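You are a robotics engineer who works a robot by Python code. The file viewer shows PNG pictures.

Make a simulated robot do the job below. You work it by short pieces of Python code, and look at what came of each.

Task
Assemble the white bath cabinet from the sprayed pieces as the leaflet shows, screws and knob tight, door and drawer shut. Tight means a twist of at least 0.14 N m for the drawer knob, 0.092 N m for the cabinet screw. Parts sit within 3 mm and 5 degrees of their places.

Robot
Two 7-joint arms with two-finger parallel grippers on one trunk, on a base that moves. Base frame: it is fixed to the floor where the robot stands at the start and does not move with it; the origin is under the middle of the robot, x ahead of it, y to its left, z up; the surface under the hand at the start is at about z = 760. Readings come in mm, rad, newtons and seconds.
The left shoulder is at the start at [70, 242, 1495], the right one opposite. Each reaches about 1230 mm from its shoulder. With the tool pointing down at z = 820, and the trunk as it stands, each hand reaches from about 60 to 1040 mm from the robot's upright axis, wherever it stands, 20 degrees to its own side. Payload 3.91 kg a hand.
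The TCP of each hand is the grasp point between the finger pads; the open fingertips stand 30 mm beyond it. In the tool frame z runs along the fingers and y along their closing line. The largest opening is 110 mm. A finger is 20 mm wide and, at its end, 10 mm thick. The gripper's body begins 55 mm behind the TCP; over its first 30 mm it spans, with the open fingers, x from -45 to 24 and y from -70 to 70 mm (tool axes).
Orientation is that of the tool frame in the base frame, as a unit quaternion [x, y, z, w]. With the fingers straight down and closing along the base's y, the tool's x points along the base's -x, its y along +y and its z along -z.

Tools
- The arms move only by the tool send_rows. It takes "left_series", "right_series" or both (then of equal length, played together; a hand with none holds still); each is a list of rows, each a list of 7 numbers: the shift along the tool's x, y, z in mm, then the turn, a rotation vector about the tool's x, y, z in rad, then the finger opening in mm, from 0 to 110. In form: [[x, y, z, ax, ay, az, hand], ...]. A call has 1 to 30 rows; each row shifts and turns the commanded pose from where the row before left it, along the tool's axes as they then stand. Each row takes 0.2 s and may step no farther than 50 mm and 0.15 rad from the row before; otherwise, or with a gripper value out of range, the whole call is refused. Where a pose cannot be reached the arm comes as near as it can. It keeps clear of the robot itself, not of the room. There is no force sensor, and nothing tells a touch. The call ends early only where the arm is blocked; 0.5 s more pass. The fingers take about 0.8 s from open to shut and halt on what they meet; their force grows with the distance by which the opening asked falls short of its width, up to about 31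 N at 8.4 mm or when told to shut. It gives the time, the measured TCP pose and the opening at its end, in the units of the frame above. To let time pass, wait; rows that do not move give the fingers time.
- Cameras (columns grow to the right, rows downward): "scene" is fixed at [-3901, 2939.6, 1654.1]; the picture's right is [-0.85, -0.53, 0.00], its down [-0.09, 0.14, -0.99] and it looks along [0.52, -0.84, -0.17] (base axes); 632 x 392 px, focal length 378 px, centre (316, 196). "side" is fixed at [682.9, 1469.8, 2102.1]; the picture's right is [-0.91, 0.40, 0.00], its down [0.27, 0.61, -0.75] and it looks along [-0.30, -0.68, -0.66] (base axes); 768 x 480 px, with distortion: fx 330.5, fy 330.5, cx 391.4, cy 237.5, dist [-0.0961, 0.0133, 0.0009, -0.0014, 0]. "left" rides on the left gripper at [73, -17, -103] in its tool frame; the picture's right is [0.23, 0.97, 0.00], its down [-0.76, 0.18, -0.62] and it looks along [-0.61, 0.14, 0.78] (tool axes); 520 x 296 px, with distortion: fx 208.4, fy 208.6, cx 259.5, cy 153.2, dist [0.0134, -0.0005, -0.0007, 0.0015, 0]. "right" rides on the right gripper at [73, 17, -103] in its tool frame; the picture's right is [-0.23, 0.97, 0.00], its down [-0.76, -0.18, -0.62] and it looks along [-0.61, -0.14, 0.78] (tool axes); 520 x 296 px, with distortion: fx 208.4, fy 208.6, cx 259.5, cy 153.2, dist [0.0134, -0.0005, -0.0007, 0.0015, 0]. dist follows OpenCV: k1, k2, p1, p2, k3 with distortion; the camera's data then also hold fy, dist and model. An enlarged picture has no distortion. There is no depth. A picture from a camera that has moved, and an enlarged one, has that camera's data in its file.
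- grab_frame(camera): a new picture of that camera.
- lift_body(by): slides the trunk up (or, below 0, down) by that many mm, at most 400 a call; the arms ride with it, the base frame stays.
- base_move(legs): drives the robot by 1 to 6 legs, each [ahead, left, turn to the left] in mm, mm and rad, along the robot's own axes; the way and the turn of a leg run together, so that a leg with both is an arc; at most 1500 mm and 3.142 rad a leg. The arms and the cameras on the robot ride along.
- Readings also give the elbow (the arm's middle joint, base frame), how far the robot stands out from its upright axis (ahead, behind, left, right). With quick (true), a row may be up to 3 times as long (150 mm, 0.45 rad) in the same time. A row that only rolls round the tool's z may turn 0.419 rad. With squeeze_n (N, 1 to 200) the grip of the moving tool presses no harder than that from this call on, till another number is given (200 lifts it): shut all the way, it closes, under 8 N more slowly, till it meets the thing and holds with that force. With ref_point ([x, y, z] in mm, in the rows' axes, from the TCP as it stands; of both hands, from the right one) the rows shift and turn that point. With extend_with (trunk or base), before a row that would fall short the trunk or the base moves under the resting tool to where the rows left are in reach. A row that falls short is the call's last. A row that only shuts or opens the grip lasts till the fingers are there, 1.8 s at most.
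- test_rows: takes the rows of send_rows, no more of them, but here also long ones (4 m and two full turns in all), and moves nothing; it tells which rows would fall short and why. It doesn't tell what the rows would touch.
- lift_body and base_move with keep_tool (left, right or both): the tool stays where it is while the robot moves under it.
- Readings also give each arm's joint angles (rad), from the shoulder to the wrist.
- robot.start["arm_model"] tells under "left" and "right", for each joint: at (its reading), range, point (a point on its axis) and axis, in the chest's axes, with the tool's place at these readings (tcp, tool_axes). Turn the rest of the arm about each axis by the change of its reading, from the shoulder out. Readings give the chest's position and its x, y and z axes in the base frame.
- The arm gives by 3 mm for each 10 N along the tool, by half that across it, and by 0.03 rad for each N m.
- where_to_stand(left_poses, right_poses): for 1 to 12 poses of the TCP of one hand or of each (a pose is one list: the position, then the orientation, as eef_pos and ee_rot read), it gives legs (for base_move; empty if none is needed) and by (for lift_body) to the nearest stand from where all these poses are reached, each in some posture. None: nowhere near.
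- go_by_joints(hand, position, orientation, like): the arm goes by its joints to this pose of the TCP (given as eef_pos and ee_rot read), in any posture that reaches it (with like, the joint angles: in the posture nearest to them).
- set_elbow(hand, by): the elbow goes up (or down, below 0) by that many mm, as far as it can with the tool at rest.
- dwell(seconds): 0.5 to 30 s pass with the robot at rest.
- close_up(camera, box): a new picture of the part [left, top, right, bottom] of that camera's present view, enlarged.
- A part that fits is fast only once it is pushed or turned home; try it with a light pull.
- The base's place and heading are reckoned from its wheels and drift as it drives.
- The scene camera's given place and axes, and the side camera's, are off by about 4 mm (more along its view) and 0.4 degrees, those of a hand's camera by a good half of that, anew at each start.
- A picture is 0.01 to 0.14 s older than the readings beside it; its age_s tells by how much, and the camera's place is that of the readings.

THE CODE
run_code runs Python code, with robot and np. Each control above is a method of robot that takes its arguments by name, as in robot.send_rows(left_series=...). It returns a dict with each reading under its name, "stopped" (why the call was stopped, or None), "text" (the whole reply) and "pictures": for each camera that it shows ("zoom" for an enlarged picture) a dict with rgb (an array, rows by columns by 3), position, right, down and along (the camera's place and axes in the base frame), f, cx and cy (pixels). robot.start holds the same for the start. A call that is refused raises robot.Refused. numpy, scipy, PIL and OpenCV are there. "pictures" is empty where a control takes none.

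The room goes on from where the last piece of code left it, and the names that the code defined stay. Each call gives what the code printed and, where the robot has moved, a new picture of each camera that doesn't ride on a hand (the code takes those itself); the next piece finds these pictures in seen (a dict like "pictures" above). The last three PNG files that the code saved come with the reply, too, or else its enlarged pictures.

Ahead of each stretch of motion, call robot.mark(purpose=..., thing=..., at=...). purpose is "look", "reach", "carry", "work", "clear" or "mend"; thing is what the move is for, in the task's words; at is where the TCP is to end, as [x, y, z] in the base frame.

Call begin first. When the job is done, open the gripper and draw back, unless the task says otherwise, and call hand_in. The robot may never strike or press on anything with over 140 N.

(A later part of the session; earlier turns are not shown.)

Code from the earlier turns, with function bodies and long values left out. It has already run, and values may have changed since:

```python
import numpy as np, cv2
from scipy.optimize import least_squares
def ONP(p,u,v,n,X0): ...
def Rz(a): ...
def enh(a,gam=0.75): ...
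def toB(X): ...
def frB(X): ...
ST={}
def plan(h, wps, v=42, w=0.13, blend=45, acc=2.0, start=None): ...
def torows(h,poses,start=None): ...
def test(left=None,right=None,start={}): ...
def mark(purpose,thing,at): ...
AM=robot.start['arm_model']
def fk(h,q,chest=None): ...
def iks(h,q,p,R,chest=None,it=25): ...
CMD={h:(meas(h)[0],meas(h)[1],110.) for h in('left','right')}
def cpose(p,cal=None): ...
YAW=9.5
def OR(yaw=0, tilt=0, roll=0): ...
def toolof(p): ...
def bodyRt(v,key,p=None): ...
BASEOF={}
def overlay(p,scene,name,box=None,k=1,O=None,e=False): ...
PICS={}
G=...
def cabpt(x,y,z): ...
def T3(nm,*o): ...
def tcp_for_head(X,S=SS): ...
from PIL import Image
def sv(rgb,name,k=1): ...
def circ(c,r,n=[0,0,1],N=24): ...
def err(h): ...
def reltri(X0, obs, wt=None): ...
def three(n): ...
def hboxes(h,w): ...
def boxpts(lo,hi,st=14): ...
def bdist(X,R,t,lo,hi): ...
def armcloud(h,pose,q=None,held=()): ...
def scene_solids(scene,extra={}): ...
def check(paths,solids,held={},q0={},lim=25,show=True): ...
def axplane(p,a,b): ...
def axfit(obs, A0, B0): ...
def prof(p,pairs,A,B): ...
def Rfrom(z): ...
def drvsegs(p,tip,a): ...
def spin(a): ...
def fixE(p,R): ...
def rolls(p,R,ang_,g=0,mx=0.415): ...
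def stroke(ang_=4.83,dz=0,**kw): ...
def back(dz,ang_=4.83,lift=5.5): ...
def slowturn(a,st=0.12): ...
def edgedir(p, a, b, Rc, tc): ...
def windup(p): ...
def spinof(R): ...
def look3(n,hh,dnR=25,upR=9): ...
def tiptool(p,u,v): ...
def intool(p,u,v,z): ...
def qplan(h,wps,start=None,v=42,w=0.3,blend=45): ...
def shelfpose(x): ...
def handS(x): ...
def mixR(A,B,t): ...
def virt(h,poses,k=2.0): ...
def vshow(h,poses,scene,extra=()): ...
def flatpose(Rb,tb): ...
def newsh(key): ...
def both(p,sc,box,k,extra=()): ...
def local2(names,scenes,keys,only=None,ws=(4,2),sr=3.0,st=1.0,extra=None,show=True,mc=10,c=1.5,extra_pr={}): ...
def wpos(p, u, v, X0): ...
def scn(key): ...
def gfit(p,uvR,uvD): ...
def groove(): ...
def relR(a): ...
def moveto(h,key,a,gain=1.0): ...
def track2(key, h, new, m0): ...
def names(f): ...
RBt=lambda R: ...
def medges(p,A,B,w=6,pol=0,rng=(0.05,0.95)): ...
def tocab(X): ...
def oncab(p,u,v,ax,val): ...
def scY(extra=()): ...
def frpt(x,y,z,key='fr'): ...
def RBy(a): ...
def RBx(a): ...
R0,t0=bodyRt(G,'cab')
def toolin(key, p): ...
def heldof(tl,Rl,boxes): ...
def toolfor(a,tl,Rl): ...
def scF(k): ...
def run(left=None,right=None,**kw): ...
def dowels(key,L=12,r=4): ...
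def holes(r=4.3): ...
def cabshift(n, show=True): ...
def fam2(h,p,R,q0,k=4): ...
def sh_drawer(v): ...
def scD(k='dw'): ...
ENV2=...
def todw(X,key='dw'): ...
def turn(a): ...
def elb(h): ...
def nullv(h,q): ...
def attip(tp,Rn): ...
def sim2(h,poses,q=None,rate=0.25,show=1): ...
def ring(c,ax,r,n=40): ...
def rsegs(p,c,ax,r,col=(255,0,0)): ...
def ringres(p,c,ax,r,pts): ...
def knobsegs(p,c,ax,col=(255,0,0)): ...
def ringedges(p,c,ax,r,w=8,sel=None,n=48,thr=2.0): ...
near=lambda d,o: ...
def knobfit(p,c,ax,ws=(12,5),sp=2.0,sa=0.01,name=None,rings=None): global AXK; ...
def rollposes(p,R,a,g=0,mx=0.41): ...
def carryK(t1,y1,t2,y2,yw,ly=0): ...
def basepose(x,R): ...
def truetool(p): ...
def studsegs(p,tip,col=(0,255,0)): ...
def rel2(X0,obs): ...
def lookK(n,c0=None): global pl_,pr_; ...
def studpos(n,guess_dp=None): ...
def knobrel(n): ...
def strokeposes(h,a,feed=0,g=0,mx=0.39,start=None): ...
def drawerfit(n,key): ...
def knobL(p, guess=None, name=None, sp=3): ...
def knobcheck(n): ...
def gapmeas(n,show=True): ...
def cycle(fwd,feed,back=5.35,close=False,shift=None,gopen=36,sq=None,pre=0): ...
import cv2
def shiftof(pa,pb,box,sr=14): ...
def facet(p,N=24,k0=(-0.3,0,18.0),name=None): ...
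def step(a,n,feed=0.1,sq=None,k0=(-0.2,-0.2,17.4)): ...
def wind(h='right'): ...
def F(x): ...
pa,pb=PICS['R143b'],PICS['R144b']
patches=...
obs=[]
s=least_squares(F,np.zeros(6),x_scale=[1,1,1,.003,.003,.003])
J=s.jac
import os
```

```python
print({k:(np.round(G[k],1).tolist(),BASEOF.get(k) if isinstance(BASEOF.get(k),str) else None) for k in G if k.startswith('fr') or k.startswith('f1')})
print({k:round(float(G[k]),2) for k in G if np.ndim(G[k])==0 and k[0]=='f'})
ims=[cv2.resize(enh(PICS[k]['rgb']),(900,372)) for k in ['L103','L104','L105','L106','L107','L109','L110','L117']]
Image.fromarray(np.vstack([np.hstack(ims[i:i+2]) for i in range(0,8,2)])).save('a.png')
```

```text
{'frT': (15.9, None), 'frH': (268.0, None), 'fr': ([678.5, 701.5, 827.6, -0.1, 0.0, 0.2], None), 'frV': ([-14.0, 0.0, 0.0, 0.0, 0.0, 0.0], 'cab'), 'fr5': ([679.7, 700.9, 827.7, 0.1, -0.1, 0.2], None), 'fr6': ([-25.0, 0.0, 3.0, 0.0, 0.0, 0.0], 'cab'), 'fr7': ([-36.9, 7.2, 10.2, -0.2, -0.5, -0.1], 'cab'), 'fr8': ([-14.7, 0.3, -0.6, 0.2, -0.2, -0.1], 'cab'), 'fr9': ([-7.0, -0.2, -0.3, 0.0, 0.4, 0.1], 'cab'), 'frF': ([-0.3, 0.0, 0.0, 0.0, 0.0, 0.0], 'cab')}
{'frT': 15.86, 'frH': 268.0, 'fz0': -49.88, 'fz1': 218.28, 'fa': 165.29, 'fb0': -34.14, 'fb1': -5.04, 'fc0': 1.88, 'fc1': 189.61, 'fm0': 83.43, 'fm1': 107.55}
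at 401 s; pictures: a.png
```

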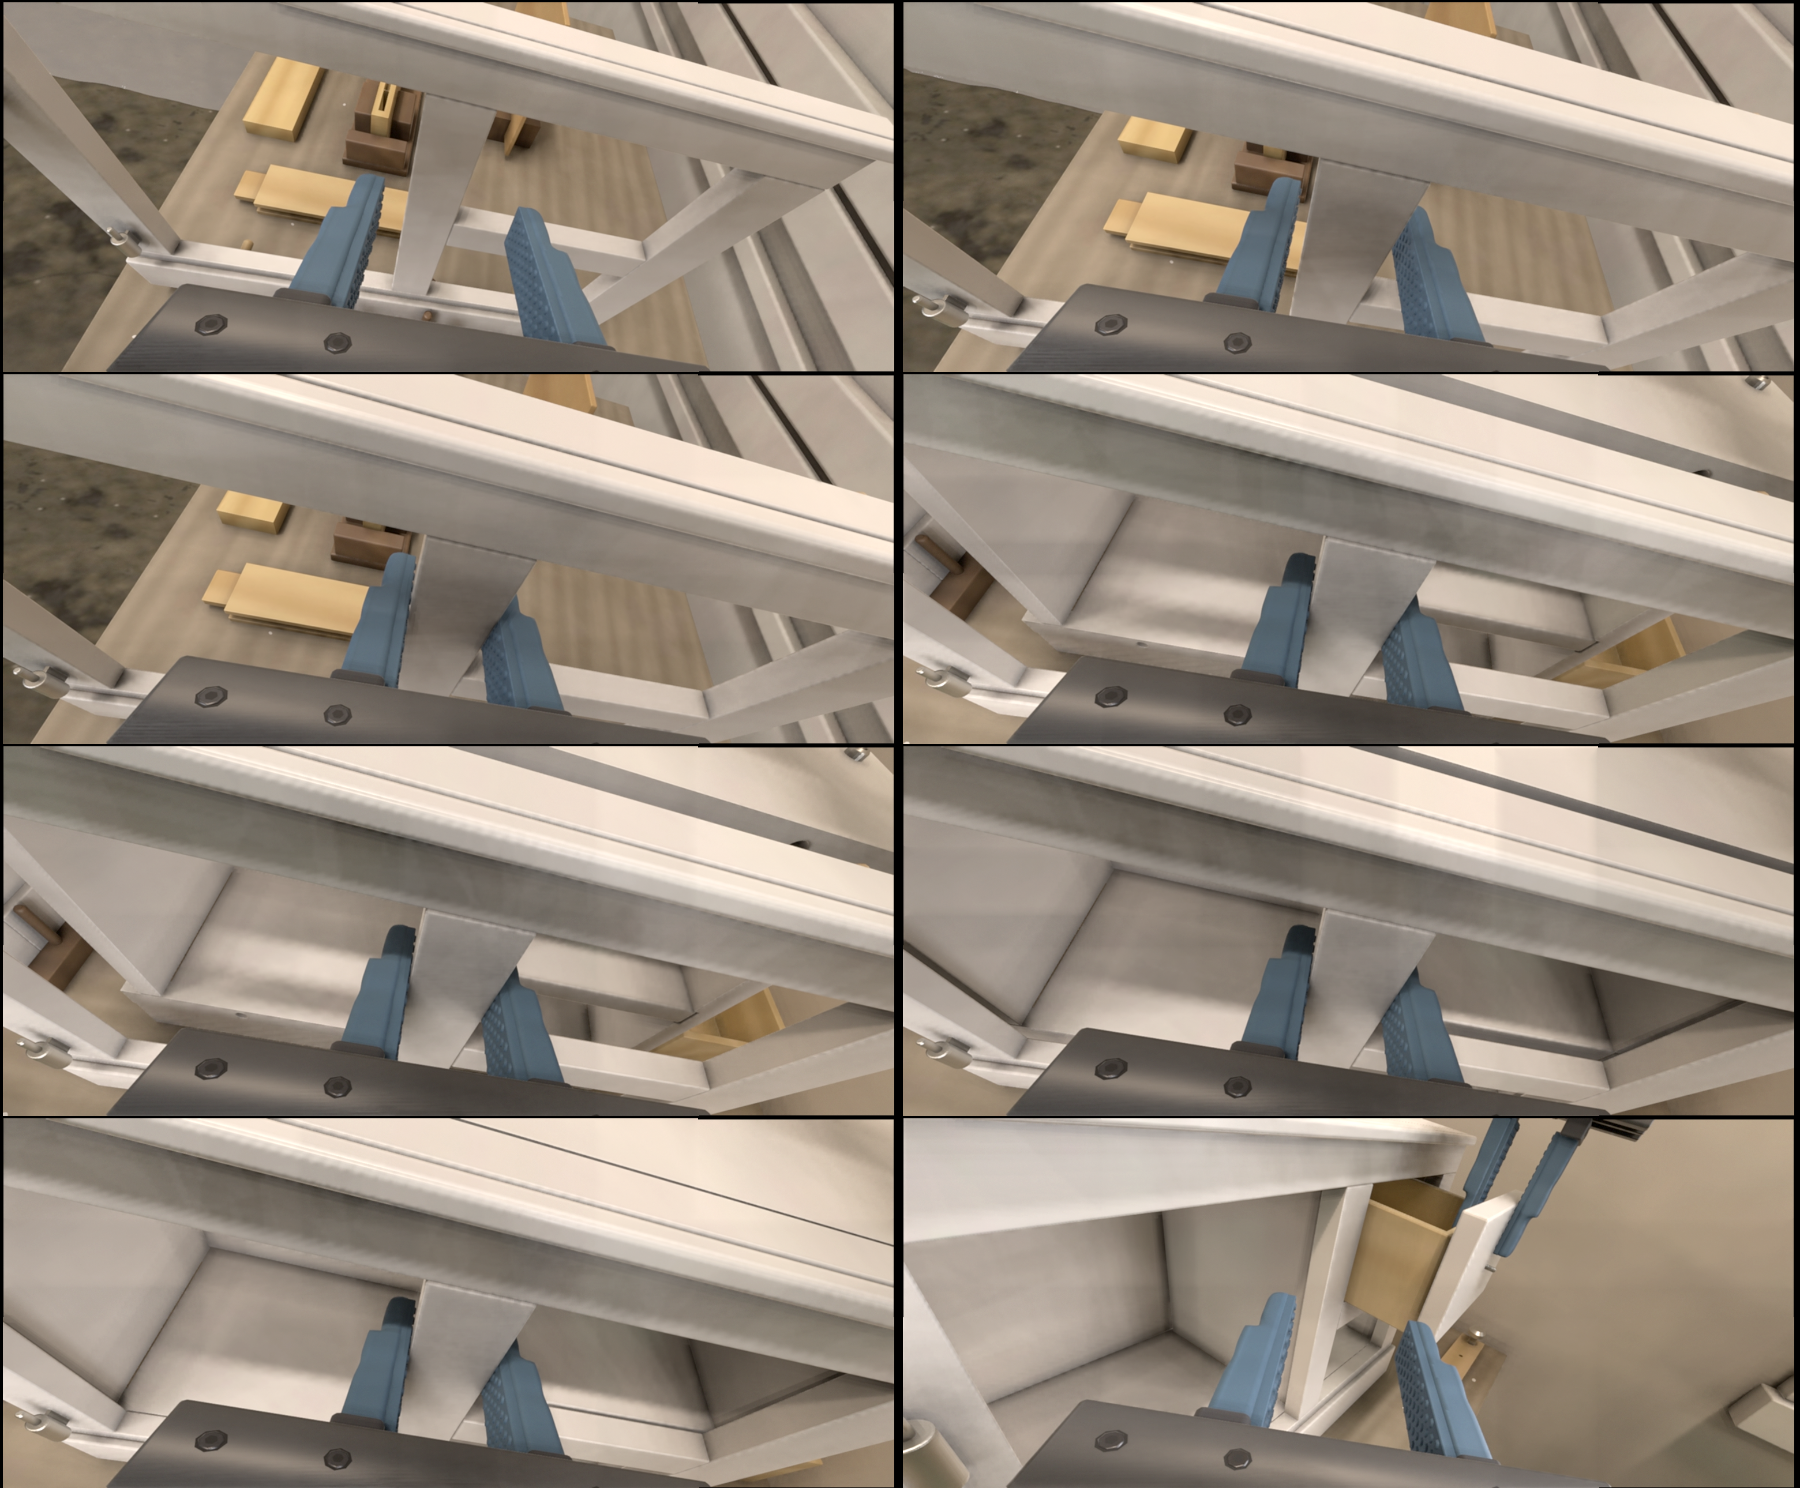

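```python
ks=[k for k in ['L112','L115','L116','L118','L119','L120','R107','R109','R112','R114'] if k in PICS];print(ks)
ims=[cv2.resize(enh(PICS[k]['rgb']),(900,372)) for k in ks]
Image.fromarray(np.vstack([np.hstack(ims[i:i+2]) for i in range(0,len(ims)//2*2,2)])).save('a.png')
```

```text
['L112', 'L115', 'L116', 'L118', 'L119', 'L120', 'R107', 'R109', 'R112', 'R114']
at 401 s; pictures: a.png
```

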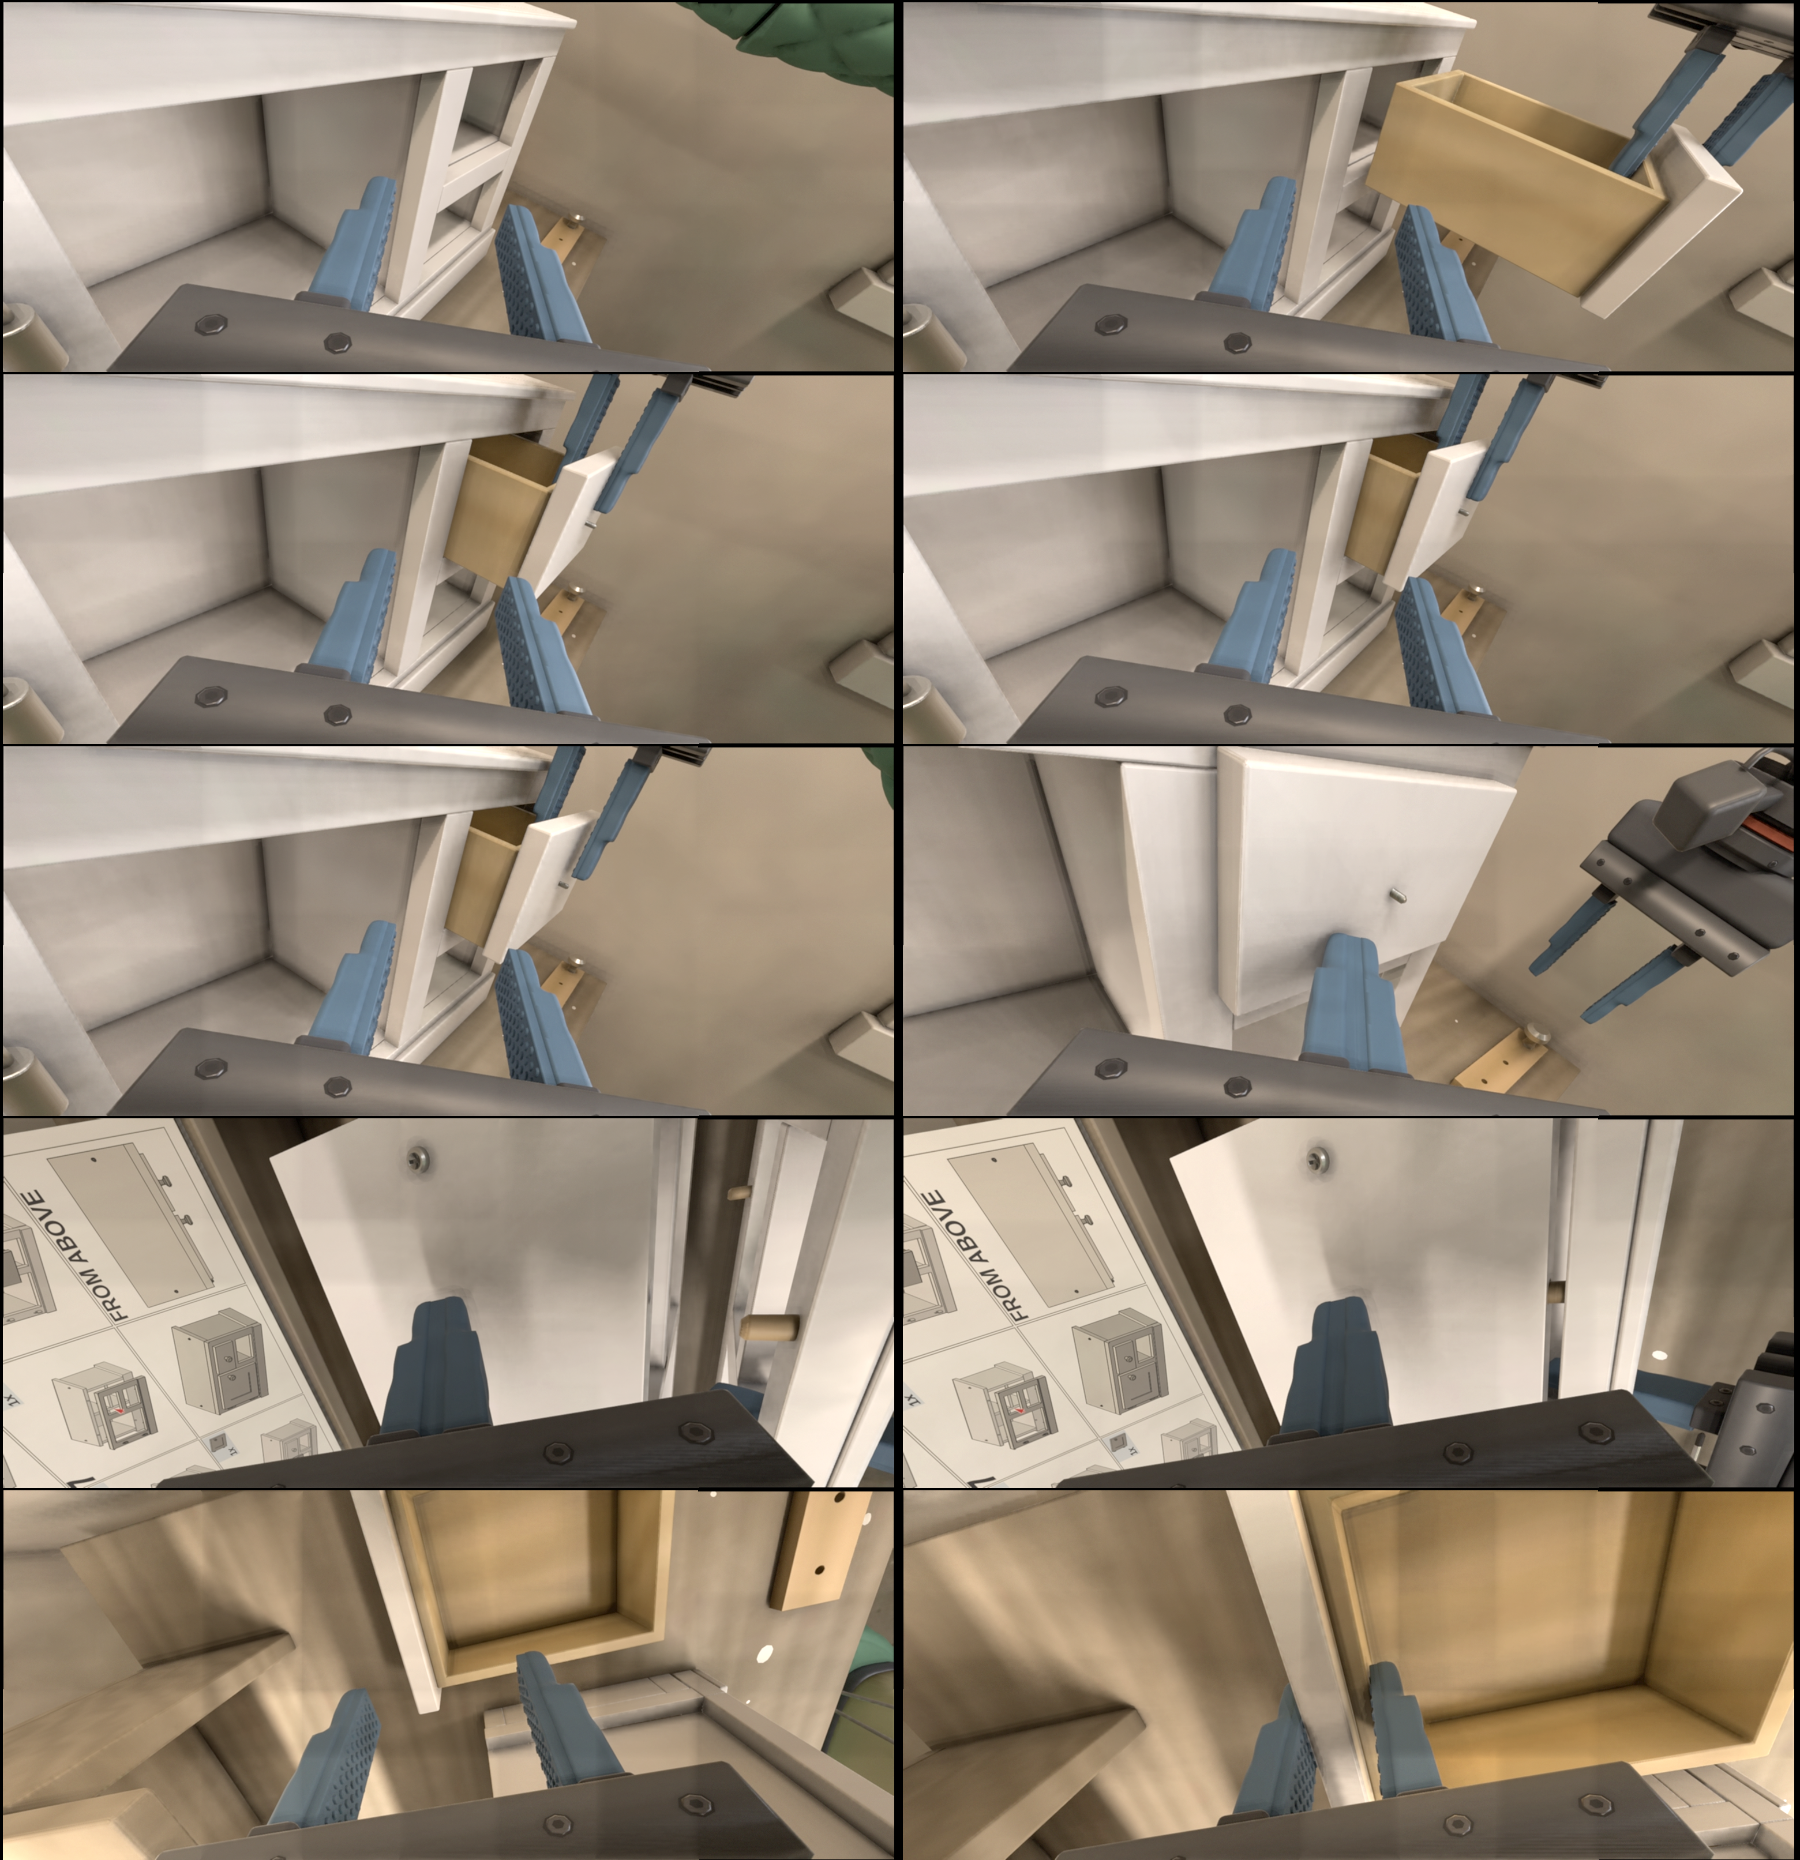

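```python
PICS['L103p']['dp']=PICS['L103']['dp']
overlay(PICS['L103p'],[('frame','fr')],'a.png',box=[100,100,700,420],k=2.5,e=True)
a=overlay(PICS['L109'],[('frame','fr9')],None,box=[0,440,260,640],k=3.5,e=True)
b=overlay(PICS['L118'],[('frame','frF')],None,box=[0,445,260,645],k=3.5,e=True)
Image.fromarray(np.hstack([a,b])).save('b.png')
```

```text
at 401 s; pictures: a.png, b.png
```

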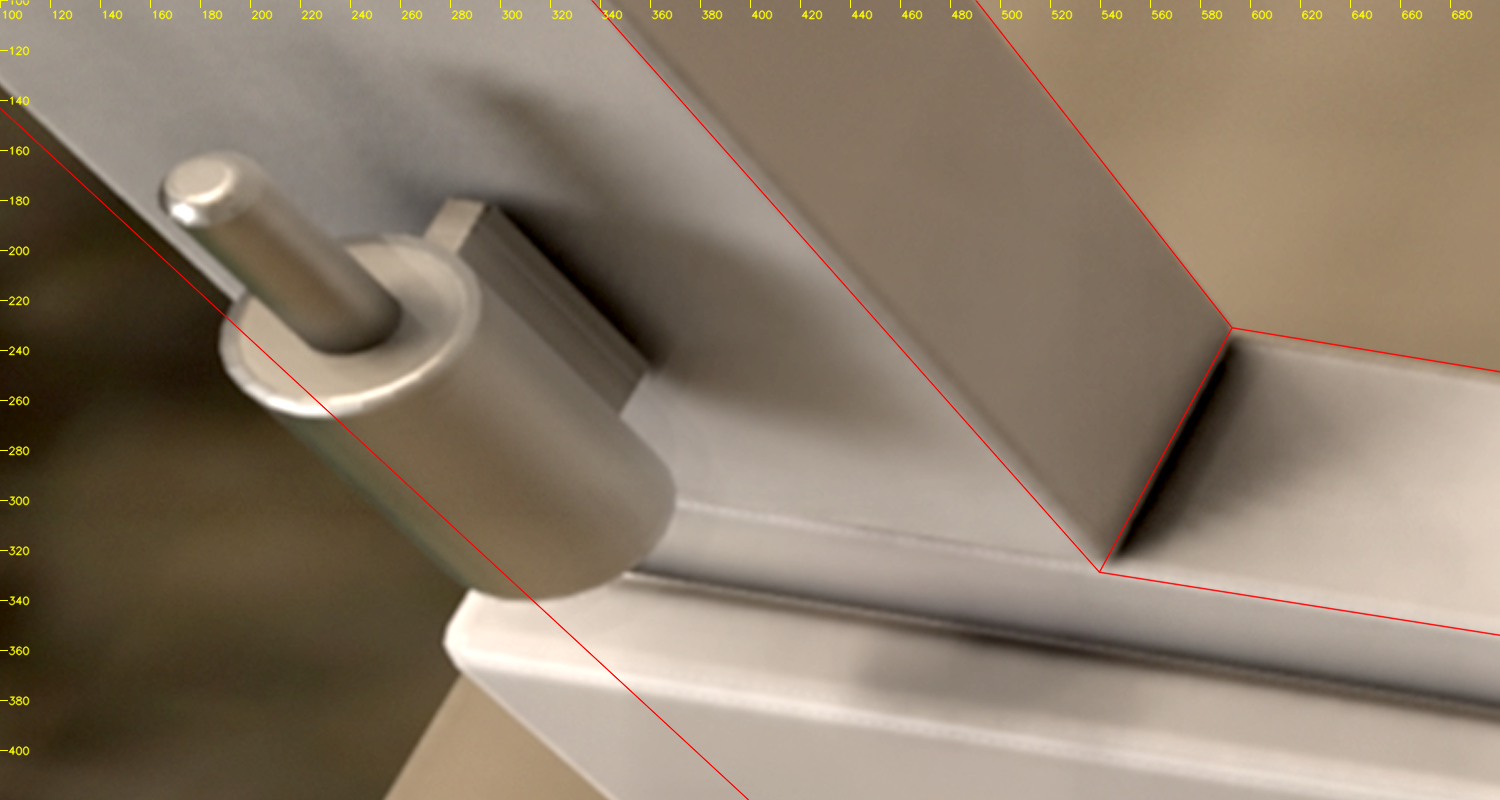

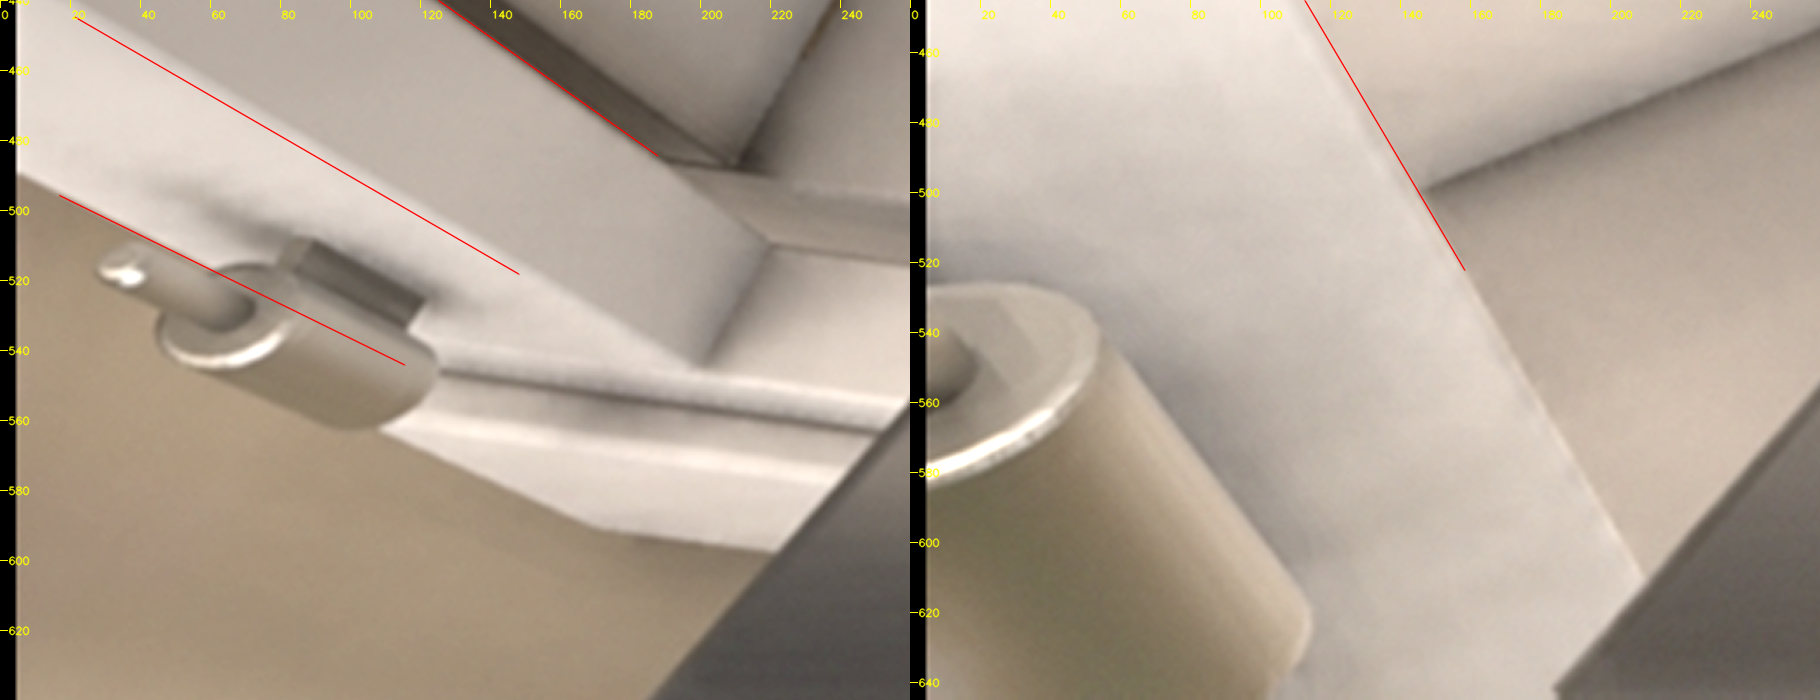

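```python
def onbody(p,u,v,key,ax,val):
    R,t=bodyRt(G,key);X=ONP(p,u,v,R[:,ax],t+R[:,ax]*val);return (X-t)@R
p=PICS['L103p'];d=np.array([540-546,328-324.])
T=-G['frT']
print('corner',onbody(p,546+d[0],324+d[1],'fr',0,T))
lf=onbody(p,288+d[0],180+d[1],'fr',0,T);print('leaf top',lf,'leaf bottom right',onbody(p,360+d[0],248+d[1],'fr',0,T),'leaf top right',onbody(p,297+d[0],181+d[1],'fr',0,T))
for nm,uv in(('barrel top',(240,228)),('pin tip',(181,171)),('barrel bottom',(318,303))):
    print(nm,onbody(p,uv[0]+d[0],uv[1]+d[1],'fr',1,lf[1]),onbody(p,uv[0]+d[0],uv[1]+d[1],'fr',2,lf[2]))
print('outer edge',onbody(p,100+d[0],135+d[1],'fr',0,T),onbody(p,190+d[0],214+d[1],'fr',0,T))
p=PICS['L118']
for y in (185,187,189): print('upper barrel top',onbody(p,-4,552,'frF',1,y))
PICS['L98d']['dp']=PICS['L98']['dp']
a=overlay(PICS['L98d'],[('door','do')],None,box=[560,600,900,900],k=2.6,e=True)
b=overlay(PICS['L102d'],[('door','do')],None,box=[60,620,360,960],k=2.6*300/340,e=True)
Image.fromarray(np.hstack([a[:779],b[:779]])).save('a.png')
```

```text
corner [-15.86 165.13   2.12]
leaf top [-15.86 181.94  30.99] leaf bottom right [-15.86 181.22  15.84] leaf top right [-15.86 180.9   31.11]
barrel top [-24.35 181.94  33.2 ] [-23.25 183.61  30.99]
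pin tip [-24.26 181.94  44.96] [-17.   192.98  30.99]
barrel bottom [-24.43 181.94  16.07] [-31.33 171.44  30.99]
outer edge [-15.86 200.23  34.54] [-15.86 199.62  17.71]
upper barrel top [-820.82  185.    825.79]
upper barrel top [-1244.11   187.    1183.14]
upper barrel top [-1667.4    189.    1540.48]
at 401 s; pictures: a.png
```

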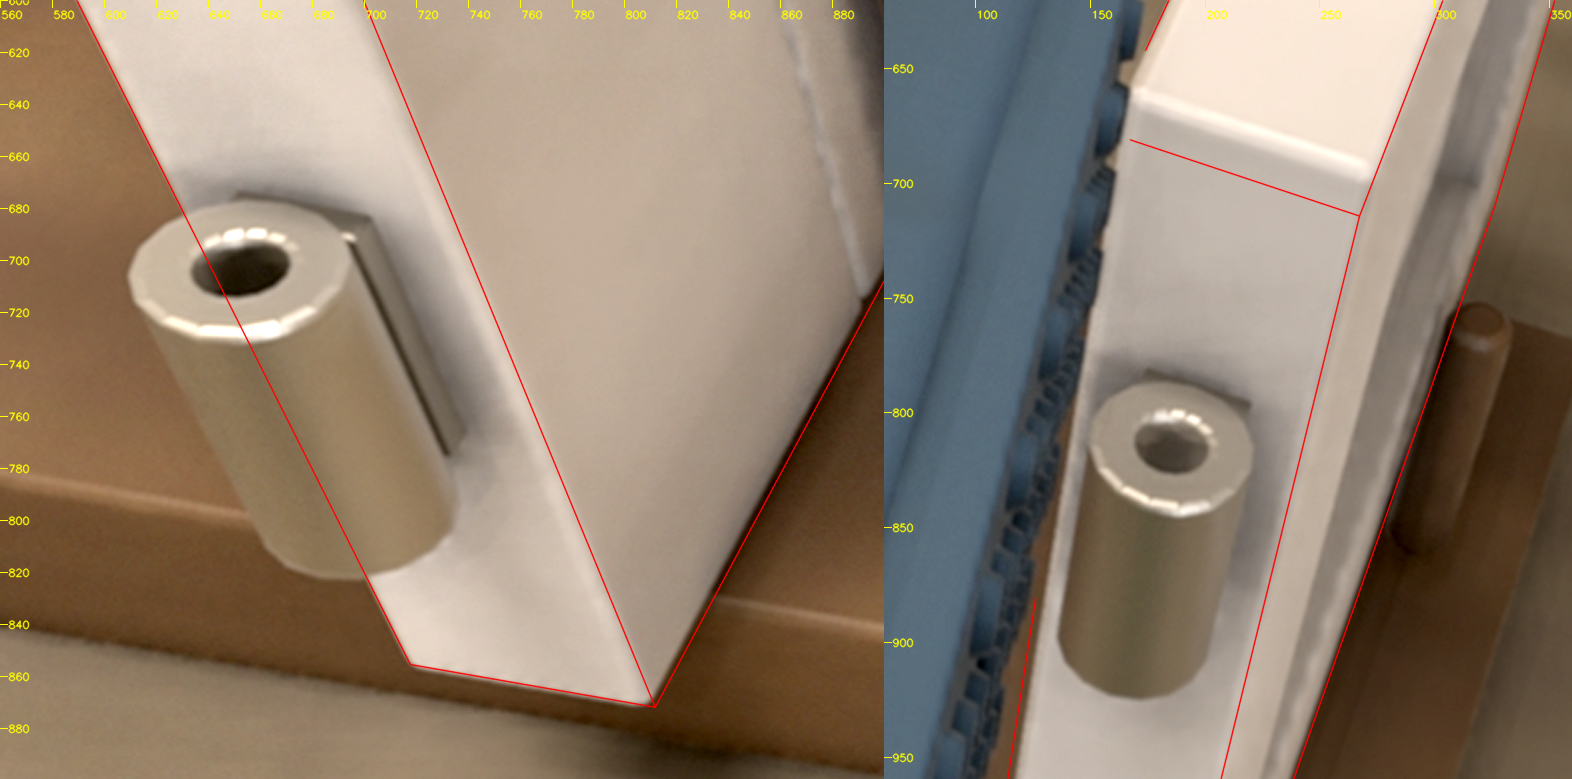

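```python
p=PICS['L118']
print('upper barrel top',onbody(p,-4,552,'frF',0,-24.3),'cam',tocab(cpose(p)[0]))
p=PICS['L98d']
print('L98 plate TL,TR,BR',[onbody(p,u,v,'do',0,0) for u,v in((651,673),(703,683),(740,766))])
for x in(-5.5,-6,-6.5,-7): print(x,'lower knuckle top',onbody(p,652.5,702,'do',0,x),'bottom',onbody(p,697,797,'do',0,x))
p=PICS['L102d']
print('L102 top corners',[onbody(p,u,v,'do',0,0) for u,v in((170,660),(273,694))],'plate',[onbody(p,u,v,'do',0,0) for u,v in((174,781),(220,796))])
for x in(-5.5,-6,-6.5,-7): print(x,'upper knuckle top',onbody(p,185.5,812.5,'do',0,x),'bottom',onbody(p,168,898,'do',0,x))
print('far top',[onbody(p,u,v,'do',0,190) for u,v in((441,71),(504,94))])
print('knob foot/top',[onbody(p,u,v,'do',1,y) for u,v,y in((434,335,-7.5),(512,362,-26.5))], 'rail seam',onbody(p,246,492,'do',2,188),onbody(p,405,152,'do',2,188))
print('cam',onbody(p,100,100,'do',0,0)*0+(cpose(p)[0]-bodyRt(G,'do')[1])@bodyRt(G,'do')[0])
```

```text
upper barrel top [-24.3  181.24 153.36] cam [-121.29  181.69  234.99]
L98 plate TL,TR,BR [array([-0.  ,  3.88, 43.26]), array([ 0.  , -3.02, 43.27]), array([ 0.  , -3.1 , 25.62])]
-5.5 lower knuckle top [-5.5   1.04 43.66] bottom [-5.5   1.38 23.21]
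-6 lower knuckle top [-6.    0.61 44.27] bottom [-6.    0.95 23.91]
-6.5 lower knuckle top [-6.5   0.18 44.88] bottom [-6.5   0.52 24.6 ]
-7 lower knuckle top [-7.   -0.24 45.49] bottom [-7.   0.1 25.3]
L102 top corners [array([  0.  ,   6.23, 189.19]), array([  0.  ,  -7.64, 189.24])] plate [array([ -0.  ,   2.94, 166.76]), array([  0.  ,  -3.84, 166.78])]
-5.5 upper knuckle top [ -5.5   -0.34 167.58] bottom [ -5.5   -0.24 147.28]
-6 upper knuckle top [ -6.    -0.41 168.19] bottom [ -6.    -0.31 147.97]
-6.5 upper knuckle top [ -6.5   -0.49 168.79] bottom [ -6.5   -0.39 148.65]
-7 upper knuckle top [ -7.    -0.56 169.4 ] bottom [ -7.    -0.46 149.33]
far top [array([190.  ,   6.73, 187.66]), array([190. ,  -7.2, 187.6])]
knob foot/top [array([182.8 ,  -7.5 , 135.24]), array([166.79, -26.5 , 144.82])] rail seam [ 38.55   6.67 188.  ] [151.07   6.4  188.  ]
cam [-135.04  -19.91  324.24]
at 401 s; pictures: none, as the robot has not moved
```

```python
G['doH']=188.0
print(np.round(AM['left']['range'],2).tolist());print(np.round(AM['right']['range'],2).tolist())
for h in('left','right'): print(h,'shoulder',toB(fk(h,ST[h+'_joint angles'])[2][1]).round(),'R',np.round(Rz(-YAW)@CMD[h][1],2).tolist())
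print(np.round(Rz(-YAW)@OR(0,10),2),np.round(Rz(-YAW)@OR(30,10,0),2),np.round(Rz(-YAW)@OR(0,0,30),2))
```

```text
[[-1.15, 2.97], [-0.4, 2.57], [-2.57, 2.57], [0.03, 2.51], [-2.86, 2.86], [-2.01, 2.01], [-3.0, 3.0]]
[[-1.15, 2.97], [-0.4, 2.57], [-2.57, 2.57], [0.03, 2.51], [-2.86, 2.86], [-2.01, 2.01], [-3.0, 3.0]]
left shoulder [  61.  534. 1487.] R [[0.02, -0.85, 0.53], [-0.03, -0.53, -0.85], [1.0, 0.0, -0.03]]
right shoulder [  60.   49. 1484.] R [[-0.01, 0.01, 1.0], [0.61, -0.8, 0.01], [0.8, 0.61, -0.0]]
[[-0.98 -0.    0.17]
 [ 0.    1.   -0.  ]
 [-0.17  0.   -0.98]] [[-0.85 -0.5   0.15]
 [-0.49  0.87  0.09]
 [-0.17  0.   -0.98]] [[-0.87  0.5   0.  ]
 [ 0.5   0.87  0.  ]
 [ 0.    0.   -1.  ]]
at 401 s; pictures: none, as the robot has not moved
```

```python
Bp=lambda x,y,z:frB([x,y,z])
def carrypath(h,start,ys,tilt):
    pts=[(645,325,1030),(560,300,1040),(500,255,1040),(495,215,1025),(507,205,1019)]
    return plan(h,[(Bp(*p),OR(y,tilt),0) for p,y in zip(pts,ys)],start=start)
print('RIGHT hinge-side camera')
p,R,g=CMD['right'];Rg=OR(0,-10)
pr=plan('right',[(p-R[:,2]*50,R,46),(Bp(490,30,1090),mixR(R,Rg,0.5),46),(Bp(630,320,1075),Rg,46),(Bp(645,325,960),Rg,46)])
q=sim2('right',pr,show=4)
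pc=carrypath('right',pr[-1],(0,-45,-120,-170,-180),-10);q=sim2('right',pc,q,show=4)
print('LEFT free-edge camera')
p,R,g=CMD['left'];Rg=OR(180,0)
pl=plan('left',[(Bp(480,150,1060),mixR(R,Rg,0.4),46),(Bp(660,325,1075),Rg,46),(Bp(675,325,960),Rg,46)])
q=sim2('left',pl,show=4)
pc=carrypath('left',pl[-1],(180,135,60,10,0),0);q=sim2('left',pc,q,show=4)
```

```text
RIGHT hinge-side camera
0 [518. -76. 965.] [-0.52  0.56 -0.11  2.06  1.62  0.36  1.3 ] [-139. -229. 1063.] 0.0
4 [ 482.  -42. 1005.] [-0.58  0.88 -0.19  2.21  1.98  0.29  0.87] [-104. -359. 1167.] 0.0
8 [ 487.   -2. 1053.] [-0.1   1.34 -0.72  2.33  2.58  0.32  0.35] [  71. -471. 1332.] 0.0
12 [ 502.   55. 1088.] [ 1.51  1.27 -2.32  2.32  2.7   0.26  0.24] [ 241. -460. 1444.] 53.2
16 [ 554.  163. 1083.] [ 1.62  0.91 -2.34  2.08  2.63 -0.11  0.33] [ 413. -362. 1472.] 138.3
20 [ 607.  273. 1077.] [ 1.8   0.41 -2.31  1.97  1.7  -0.76  1.52] [ 558. -144. 1575.] 0.0
24 [644. 325. 970.] [ 1.63  0.21 -2.32  1.68  1.78 -0.87  1.3 ] [ 594.  -39. 1491.] 0.0
right elbow min [-161. -478. 1063.] max [ 595.  -37. 1575.] end q [ 1.61  0.21 -2.32  1.66  1.77 -0.87  1.3 ]
0 [645. 325. 970.] [ 1.63  0.21 -2.32  1.68  1.78 -0.88  1.3 ] [ 594.  -40. 1490.] 0.1
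4 [ 605.  313. 1035.] [ 1.75  0.27 -2.33  1.86  1.77 -0.81  1.74] [ 584.  -72. 1551.] 0.0
8 [ 557.  297. 1040.] [ 1.77  0.33 -2.36  2.01  1.58 -0.71  2.42] [ 575. -101. 1562.] 0.0
12 [ 533.  280. 1040.] [ 1.42  0.59 -1.96  2.11  1.24 -1.08  2.97] [ 520. -223. 1397.] 0.0
16 [ 510.  262. 1040.] [ 0.4   0.48 -0.85  2.2   0.71 -1.84  3.  ] [ 273. -173. 1038.] 0.0
20 [ 498.  242. 1035.] [ 0.04  0.17 -0.49  2.25  0.23 -1.99  3.  ] [115. -23. 949.] 14.0
24 [ 497.  218. 1026.] [-0.13 -0.28 -0.21  2.26 -0.32 -1.99  2.89] [ 29. 210. 967.] 0.0
right elbow min [  23. -251.  943.] max [ 594.  256. 1562.] end q [-0.14 -0.38 -0.14  2.24 -0.43 -1.92  3.  ]
LEFT free-edge camera
0 [511.  47. 966.] [ 0.85  0.34 -1.86  1.82 -1.04 -0.73 -1.22] [ 448.  680. 1136.] 0.0
4 [ 489.  120. 1033.] [ 1.    0.43 -1.87  2.15 -0.27 -1.03 -1.52] [ 482.  726. 1204.] 0.0
8 [ 534.  203. 1065.] [ 1.16  0.51 -1.78  2.21  0.41 -1.19 -1.56] [ 508.  767. 1288.] 0.0
12 [ 621.  287. 1072.] [ 1.3   0.57 -1.73  2.02  1.06 -1.28 -1.71] [ 519.  794. 1356.] 0.0
16 [674. 325. 970.] [ 1.23  0.52 -1.77  1.75  1.21 -1.27 -1.83] [ 518.  773. 1320.] 0.0
left elbow min [ 448.  680. 1136.] max [ 521.  794. 1364.] end q [ 1.22  0.52 -1.77  1.73  1.2  -1.26 -1.84]
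0 [671. 325. 969.] [ 1.23  0.53 -1.77  1.75  1.2  -1.27 -1.83] [ 518.  774. 1319.] 0.1
4 [ 607.  314. 1034.] [ 1.31  0.56 -1.79  1.95  1.22 -1.33 -2.02] [ 522.  789. 1357.] 0.0
8 [ 558.  297. 1040.] [ 1.35  0.53 -1.85  2.04  1.21 -1.31 -2.41] [ 532.  777. 1371.] 0.0
12 [ 533.  280. 1040.] [ 1.39  0.49 -1.91  2.07  1.21 -1.28 -2.84] [ 546.  755. 1387.] 0.0
16 [ 510.  263. 1040.] [ 1.92  0.04 -2.51  2.11  1.38 -0.6  -3.  ] [ 580.  532. 1644.] 6.9
20 [ 498.  242. 1035.] [ 1.79  0.08 -2.38  2.21  0.98 -0.86 -3.  ] [ 595.  548. 1582.] 90.3
24 [ 497.  218. 1026.] [ 1.79  0.03 -2.34  2.29  0.74 -0.91 -3.  ] [ 595.  524. 1580.] 190.8
left elbow min [ 489.  326. 1319.] max [ 595.  790. 1747.] end q [ 2.17 -0.34 -2.31  2.31  0.94 -0.68 -3.  ]
at 401 s; pictures: none, as the robot has not moved
```

```python
ENV3={k:v for k,v in ENV2.items() if k not in('knob',)}
ENV3['window']=([-700,-420,900],[330,-355,2300])
G['dwK']=np.array(G['dwF']).copy()
SOL=scene_solids(scD('dwF'),ENV3)
SOL['dknob']=[(R0,t0,[-57.5,-114.5,138.5],[-31,-86.5,166.5])]
SOL['hinges']=[(R0,t0,[-30,177,16],[-16,187,45]),(R0,t0,[-30,177,136],[-16,187,168])]
SOL['mould']=[(R0,t0,[-24,-206,207],[-16,206,219])]
SOL['screws']=[(R0,t0,[40,-200,218],[140,200,226])]
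def doorpt(x,y,z,key='do'):
    R,t=bodyRt(G,key);return t+R@np.array([x,y,z],float)
Rg=OR(0.17,-10);pg=doorpt(54,0,183);ph=pg-Rg[:,2]*48
print(toB(pg),toB(ph))
def Lpath():
    K=[((513,42,962),-58,88,180),((478,105,1000),-50,70,150),((460,190,1050),-35,42,105),((500,280,1068),-15,12,50),((590,322,1058),0,-8,6)]
    w=[(Bp(*p),OR(y,t,r),44) for p,y,t,r in K[1:]]+[(ph,Rg,44)]
    return plan('left',w,v=45,w=0.145,blend=60)
pl=Lpath()
p,R,g=CMD['right'];Rr=OR(5,88,180)
pr=plan('right',[(p-R[:,2]*30,R,46),(cabpt(-160,-55,150),Rr,46)],v=30,blend=25)
print(len(pl),len(pr))
q=check({'left':pl,'right':pr},SOL,lim=30)
ql=sim2('left',pl,show=3);qr=sim2('right',pr,show=1)
```

```text
[645.05 325.   960.11] [ 653.39  325.03 1007.38]
32 8
left N 32 end q [ 0.62  0.37 -0.88  1.76  0.88 -1.95  1.  ] elbowB [ 380.  705. 1083.] ikerr 0.0 margins {6: 0.01}
right N 8 end q [-0.68  0.6  -0.17  2.16  1.48  0.4   2.04] elbowB [-194. -248. 1108.] ikerr 0.1 margins {}
   near ('left', 'hand', 'frF') (28.3, 0)
   near ('right', 'hand', 'frF') (26.2, 0)
   near ('right', 'hand', 'dwF') (9.7, 0)
   near ('right', 'hand', 'dknob') (3.1, 0)
   near ('left', 'hand', 'do') (17.5, 31)
0 [510.  46. 964.] [ 0.84  0.33 -1.86  1.81 -1.06 -0.73 -1.19] [ 445.  678. 1133.] 0.0
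3 [489.  84. 988.] [ 0.83  0.4  -1.82  1.99 -0.67 -0.83 -1.22] [ 434.  714. 1137.] 0.0
6 [ 474.  123. 1011.] [ 0.79  0.45 -1.73  2.13 -0.35 -1.01 -1.14] [ 417.  740. 1133.] 0.0
9 [ 467.  158. 1031.] [ 0.73  0.47 -1.6   2.23 -0.12 -1.23 -0.99] [ 392.  750. 1116.] 0.0
12 [ 464.  191. 1048.] [ 0.65  0.48 -1.44  2.29  0.1  -1.44 -0.79] [ 368.  752. 1096.] 0.0
15 [ 474.  221. 1056.] [ 0.56  0.45 -1.28  2.29  0.21 -1.64 -0.54] [ 340.  740. 1070.] 0.0
18 [ 486.  249. 1062.] [ 0.53  0.43 -1.15  2.27  0.35 -1.8  -0.24] [ 331.  731. 1060.] 0.0
21 [ 502.  276. 1066.] [ 0.62  0.47 -1.15  2.23  0.6  -1.86  0.2 ] [ 366.  751. 1094.] 0.0
24 [ 533.  296. 1064.] [ 0.72  0.5  -1.16  2.14  0.81 -1.86  0.6 ] [ 397.  764. 1128.] 0.0
27 [ 570.  312. 1060.] [ 0.78  0.51 -1.16  2.03  1.   -1.84  0.97] [ 417.  772. 1154.] 0.0
30 [ 645.  325. 1014.] [ 0.81  0.49 -1.14  1.79  1.08 -1.78  1.13] [ 430.  758. 1158.] 0.0
left elbow min [ 324.  678. 1055.] max [ 445.  772. 1159.] end q [ 0.81  0.48 -1.15  1.76  1.09 -1.76  1.12]
0 [522. -76. 965.] [-0.52  0.55 -0.12  2.06  1.63  0.35  1.29] [-136. -228. 1061.] 0.0
1 [501. -74. 964.] [-0.56  0.56 -0.11  2.08  1.58  0.36  1.36] [-154. -230. 1071.] 0.0
2 [483. -66. 964.] [-0.59  0.56 -0.11  2.11  1.57  0.37  1.5 ] [-168. -231. 1079.] 0.0
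3 [470. -57. 963.] [-0.62  0.56 -0.12  2.12  1.55  0.37  1.62] [-176. -233. 1086.] 0.0
4 [458. -49. 963.] [-0.64  0.57 -0.13  2.14  1.53  0.37  1.76] [-184. -236. 1092.] 0.0
5 [445. -41. 962.] [-0.66  0.58 -0.15  2.15  1.51  0.39  1.9 ] [-190. -241. 1100.] 0.0
6 [436. -35. 962.] [-0.67  0.6  -0.16  2.16  1.49  0.4   2.01] [-193. -246. 1106.] 0.0
7 [433. -33. 962.] [-0.68  0.6  -0.17  2.16  1.48  0.4   2.04] [-194. -248. 1108.] 0.1
right elbow min [-194. -248. 1061.] max [-136. -228. 1108.] end q [-0.68  0.6  -0.17  2.16  1.48  0.4   2.04]
at 401 s; pictures: none, as the robot has not moved
```

```python
Rd,td=bodyRt(G,'do');tlD=Rd.T@(pg-td);RlD=Rd.T@Rg
DB=[([0,-7.5,0],[190,7.5,188]),([158,-34,129],[186,-7,157]),([-11,-5,24],[0,5,44]),([-11,-5,146],[0,5,166])]
HD=heldof(tlD,RlD,DB)
HX=np.array([-24.6,182.0]);KX=6.0
def doorat(th,z,dx=0,dy=0):
    ya=-90-th;o=HX+[dx,dy]+KX*np.array([np.cos(np.radians(ya)),np.sin(np.radians(ya))]);return [o[0],o[1],z,0,0,ya]
pH,RH=toolfor(doorat(90,9+19,dx=-28),tlD,RlD);print(toB(pH))
def Cpath(start):
    p=start[0];z=p[2]+68
    return plan('left',[(p+[0,0,52],start[1],0,22),(Bp(600,330,z),OR(-4,-10),0),(Bp(500,335,z),OR(-35,-10),0),(Bp(450,290,z),OR(-85,-10),0),(Bp(450,235,z-2),OR(-145,-10),0),(pH,RH,0)],v=42,w=0.13,blend=[8,40,50,50,40,0],start=start)
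pc=Cpath((pg,Rg,0));print(len(pc))
SOLc={k:v for k,v in SOL.items() if k not in('do',)}
q1=iks('left',ql,pg,Rg)[0]
check({'left':pc,'right':[pr[-1]]},SOLc,held={'left':HD},q0={'left':q1,'right':qr},lim=40)
q2=sim2('left',pc,q1,show=3)
ps=[toolfor(doorat(th,9),tlD,RlD)+(0,) for th in range(90,25,-10)]
check({'left':ps,'right':[pr[-1]]},SOLc,held={'left':HD},q0={'left':q2,'right':qr},lim=20)
for s in ps: print(np.round(min(bdist(armcloud('left',(s[0],s[1],27))[0],*SOL['mould'][0])),1),end=' ')
sim2('left',ps,q2,show=2)
r=test(left=pl,right=pr)
```

```text
[ 478.59  204.81 1022.99]
29
left N 29 end q [ 1.22  0.35 -1.84  2.11  0.92 -1.47 -1.26] elbowB [ 548.  686. 1303.] ikerr 0.1 margins {}
right N 1 end q [-0.68  0.6  -0.17  2.16  1.48  0.4   2.04] elbowB [-194. -248. 1108.] ikerr 0.1 margins {}
   near ('left', 'held', 'bench') (26.7, 0)
   near ('left', 'held', 'rack') (-27.2, 0)
   near ('left', 'held', 'tpY') (9.2, 9)
   near ('left', 'held', 'lsY') (16.0, 8)
   near ('left', 'held', 'frF') (-2.4, 9)
   near ('left', 'held', 'screws') (28.1, 7)
   near ('left', 'held', 'hinges') (-1.0, 10)
   near ('left', 'held', 'mould') (-3.7, 9)
   near ('left', 'held', 'cab') (34.3, 9)
0 [645. 325. 970.] [ 0.78  0.48 -1.17  1.74  1.05 -1.72  1.11] [ 421.  754. 1146.] 0.1
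3 [ 605.  329. 1025.] [ 0.81  0.53 -1.18  1.89  1.11 -1.78  1.14] [ 424.  777. 1165.] 0.1
6 [ 529.  333. 1028.] [ 0.85  0.58 -1.32  2.05  1.11 -1.78  0.92] [ 424.  800. 1184.] 0.0
9 [ 487.  323. 1028.] [ 0.91  0.57 -1.45  2.12  1.09 -1.78  0.67] [ 442.  794. 1202.] 0.0
12 [ 465.  303. 1028.] [ 0.98  0.52 -1.56  2.15  1.06 -1.77  0.4 ] [ 467.  773. 1218.] 0.0
15 [ 451.  283. 1028.] [ 1.04  0.48 -1.65  2.17  1.02 -1.75  0.11] [ 490.  749. 1234.] 0.0
18 [ 450.  263. 1027.] [ 1.1   0.43 -1.72  2.17  0.99 -1.7  -0.21] [ 511.  727. 1254.] 0.0
21 [ 450.  243. 1026.] [ 1.16  0.39 -1.79  2.17  0.96 -1.63 -0.52] [ 530.  706. 1277.] 0.0
24 [ 461.  224. 1025.] [ 1.23  0.36 -1.85  2.15  0.94 -1.53 -0.86] [ 547.  689. 1303.] 0.0
27 [ 477.  206. 1023.] [ 1.28  0.33 -1.9   2.12  0.95 -1.43 -1.19] [ 560.  677. 1329.] 0.0
left elbow min [ 421.  676. 1146.] max [ 561.  801. 1332.] end q [ 1.29  0.33 -1.9   2.11  0.95 -1.41 -1.22]
left N 7 end q [ 1.13  0.23 -1.7   1.86  1.02 -1.64 -0.4 ] elbowB [ 543.  621. 1254.] ikerr 0.0 margins {}
right N 1 end q [-0.68  0.6  -0.17  2.16  1.48  0.4   2.04] elbowB [-194. -248. 1108.] ikerr 0.1 margins {}
   near ('left', 'held', 'lsY') (17.8, 4)
   near ('left', 'held', 'frF') (1.4, 5)
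   near ('left', 'held', 'hinges') (-2.1, 6)
   near ('left', 'held', 'mould') (10.0, 4)
   near ('left', 'hand', 'frF') (14.3, 6)
   near ('left', 'hand', 'mould') (12.4, 6)
50.3 44.5 37.4 29.3 20.5 11.0 0.8 0 [ 507.  205. 1004.] [ 1.28  0.34 -1.91  2.05  0.95 -1.37 -1.28] [ 559.  678. 1328.] 0.0
2 [ 510.  185. 1004.] [ 1.23  0.29 -1.84  2.    0.96 -1.48 -0.97] [ 556.  655. 1301.] 0.0
4 [ 521.  167. 1004.] [ 1.17  0.26 -1.77  1.93  0.99 -1.57 -0.68] [ 550.  635. 1276.] 0.0
6 [ 537.  153. 1004.] [ 1.13  0.23 -1.7   1.86  1.02 -1.64 -0.4 ] [ 543.  621. 1254.] 0.0
left elbow min [ 543.  621. 1254.] max [ 559.  678. 1328.] end q [ 1.13  0.23 -1.7   1.86  1.02 -1.64 -0.4 ]
test 32 every row is in reach
at 401 s; pictures: scene, side
```

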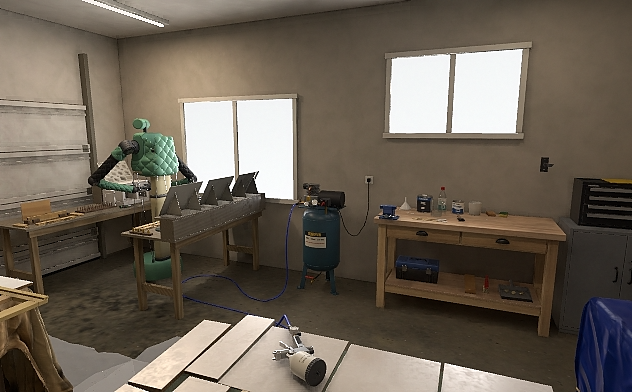

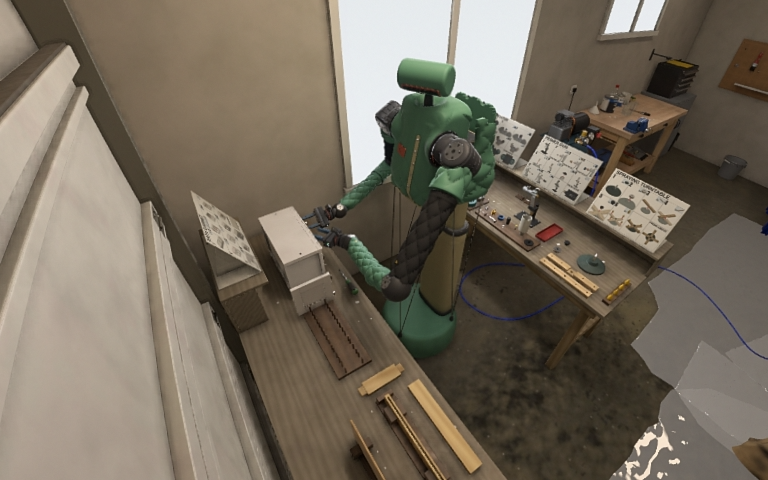

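```python
def Lpath():
    K=[((478,108,1000),-50,68,150),((465,195,1048),-35,42,105),((515,285,1062),-15,15,50),((615,322,1050),-3,-4,8)]
    w=[(Bp(*p),OR(y,t,r),44) for p,y,t,r in K]+[(ph,OR(0.17,-10,0),44)]
    return plan('left',w,v=46,w=0.149,blend=80,acc=1.0)
pl=Lpath();rows=np.array(torows('left',pl));print(len(pl),np.linalg.norm(rows[:,3:6],axis=1).max(),np.linalg.norm(rows[:,:3],axis=1).max())
q=check({'left':pl,'right':pr},SOL,lim=30);ql=sim2('left',pl,show=0)
r=robot.test_rows(left_series=torows('left',pl[:30]),right_series=torows('right',(pr+[pr[-1]]*30)[:min(30,len(pl))]));print(r['text'])
if len(pl)<=30 and 'every row is in reach' in r['text']:
    mark('reach','door',ph);run(left=pl,right=pr,squeeze_n=200);print(elb('left'),elb('right'))
```

```text
30 0.1473517078708496 27.447792787897743
left N 30 end q [ 0.57  0.33 -0.82  1.76  0.82 -1.99  0.95] elbowB [ 366.  688. 1066.] ikerr 0.0 margins {6: 0.01}
right N 8 end q [-0.68  0.6  -0.17  2.16  1.48  0.4   2.04] elbowB [-194. -248. 1108.] ikerr 0.1 margins {}
   near ('right', 'hand', 'frF') (26.2, 0)
   near ('right', 'hand', 'dwF') (9.7, 0)
   near ('right', 'hand', 'dknob') (3.1, 0)
   near ('left', 'hand', 'do') (17.5, 29)
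left elbow min [ 316.  682. 1053.] max [ 444.  761. 1144.] end q [ 0.77  0.46 -1.1   1.76  1.05 -1.8   1.1 ]
every row is in reach
t 407.6 rows 30
left pos [ 590.8  428.8 1004.9] B [ 653.47  325.41 1004.9 ] err [ 0.02  0.39 -2.48] rot err mrad [2.6 2.6 1.9] w 44.8 q [0.761, 0.459, -1.101, 1.765, 1.031, -1.801, 1.117] elbow [292.9, 810.7, 1142.8]
right pos [431.9  38.2 962.1] B [432.28 -33.61 962.1 ] err [-0.75 -1.18  0.18] rot err mrad [ 7.4 -1.2 -0.8] w 45.8 q [-0.682, 0.646, -0.199, 2.147, 1.438, 0.464, 2.122] elbow [-137.8, -289.0, 1134.2]
[ 420.  746. 1140.] [-187. -266. 1122.]
at 408 s; pictures: scene, side
```

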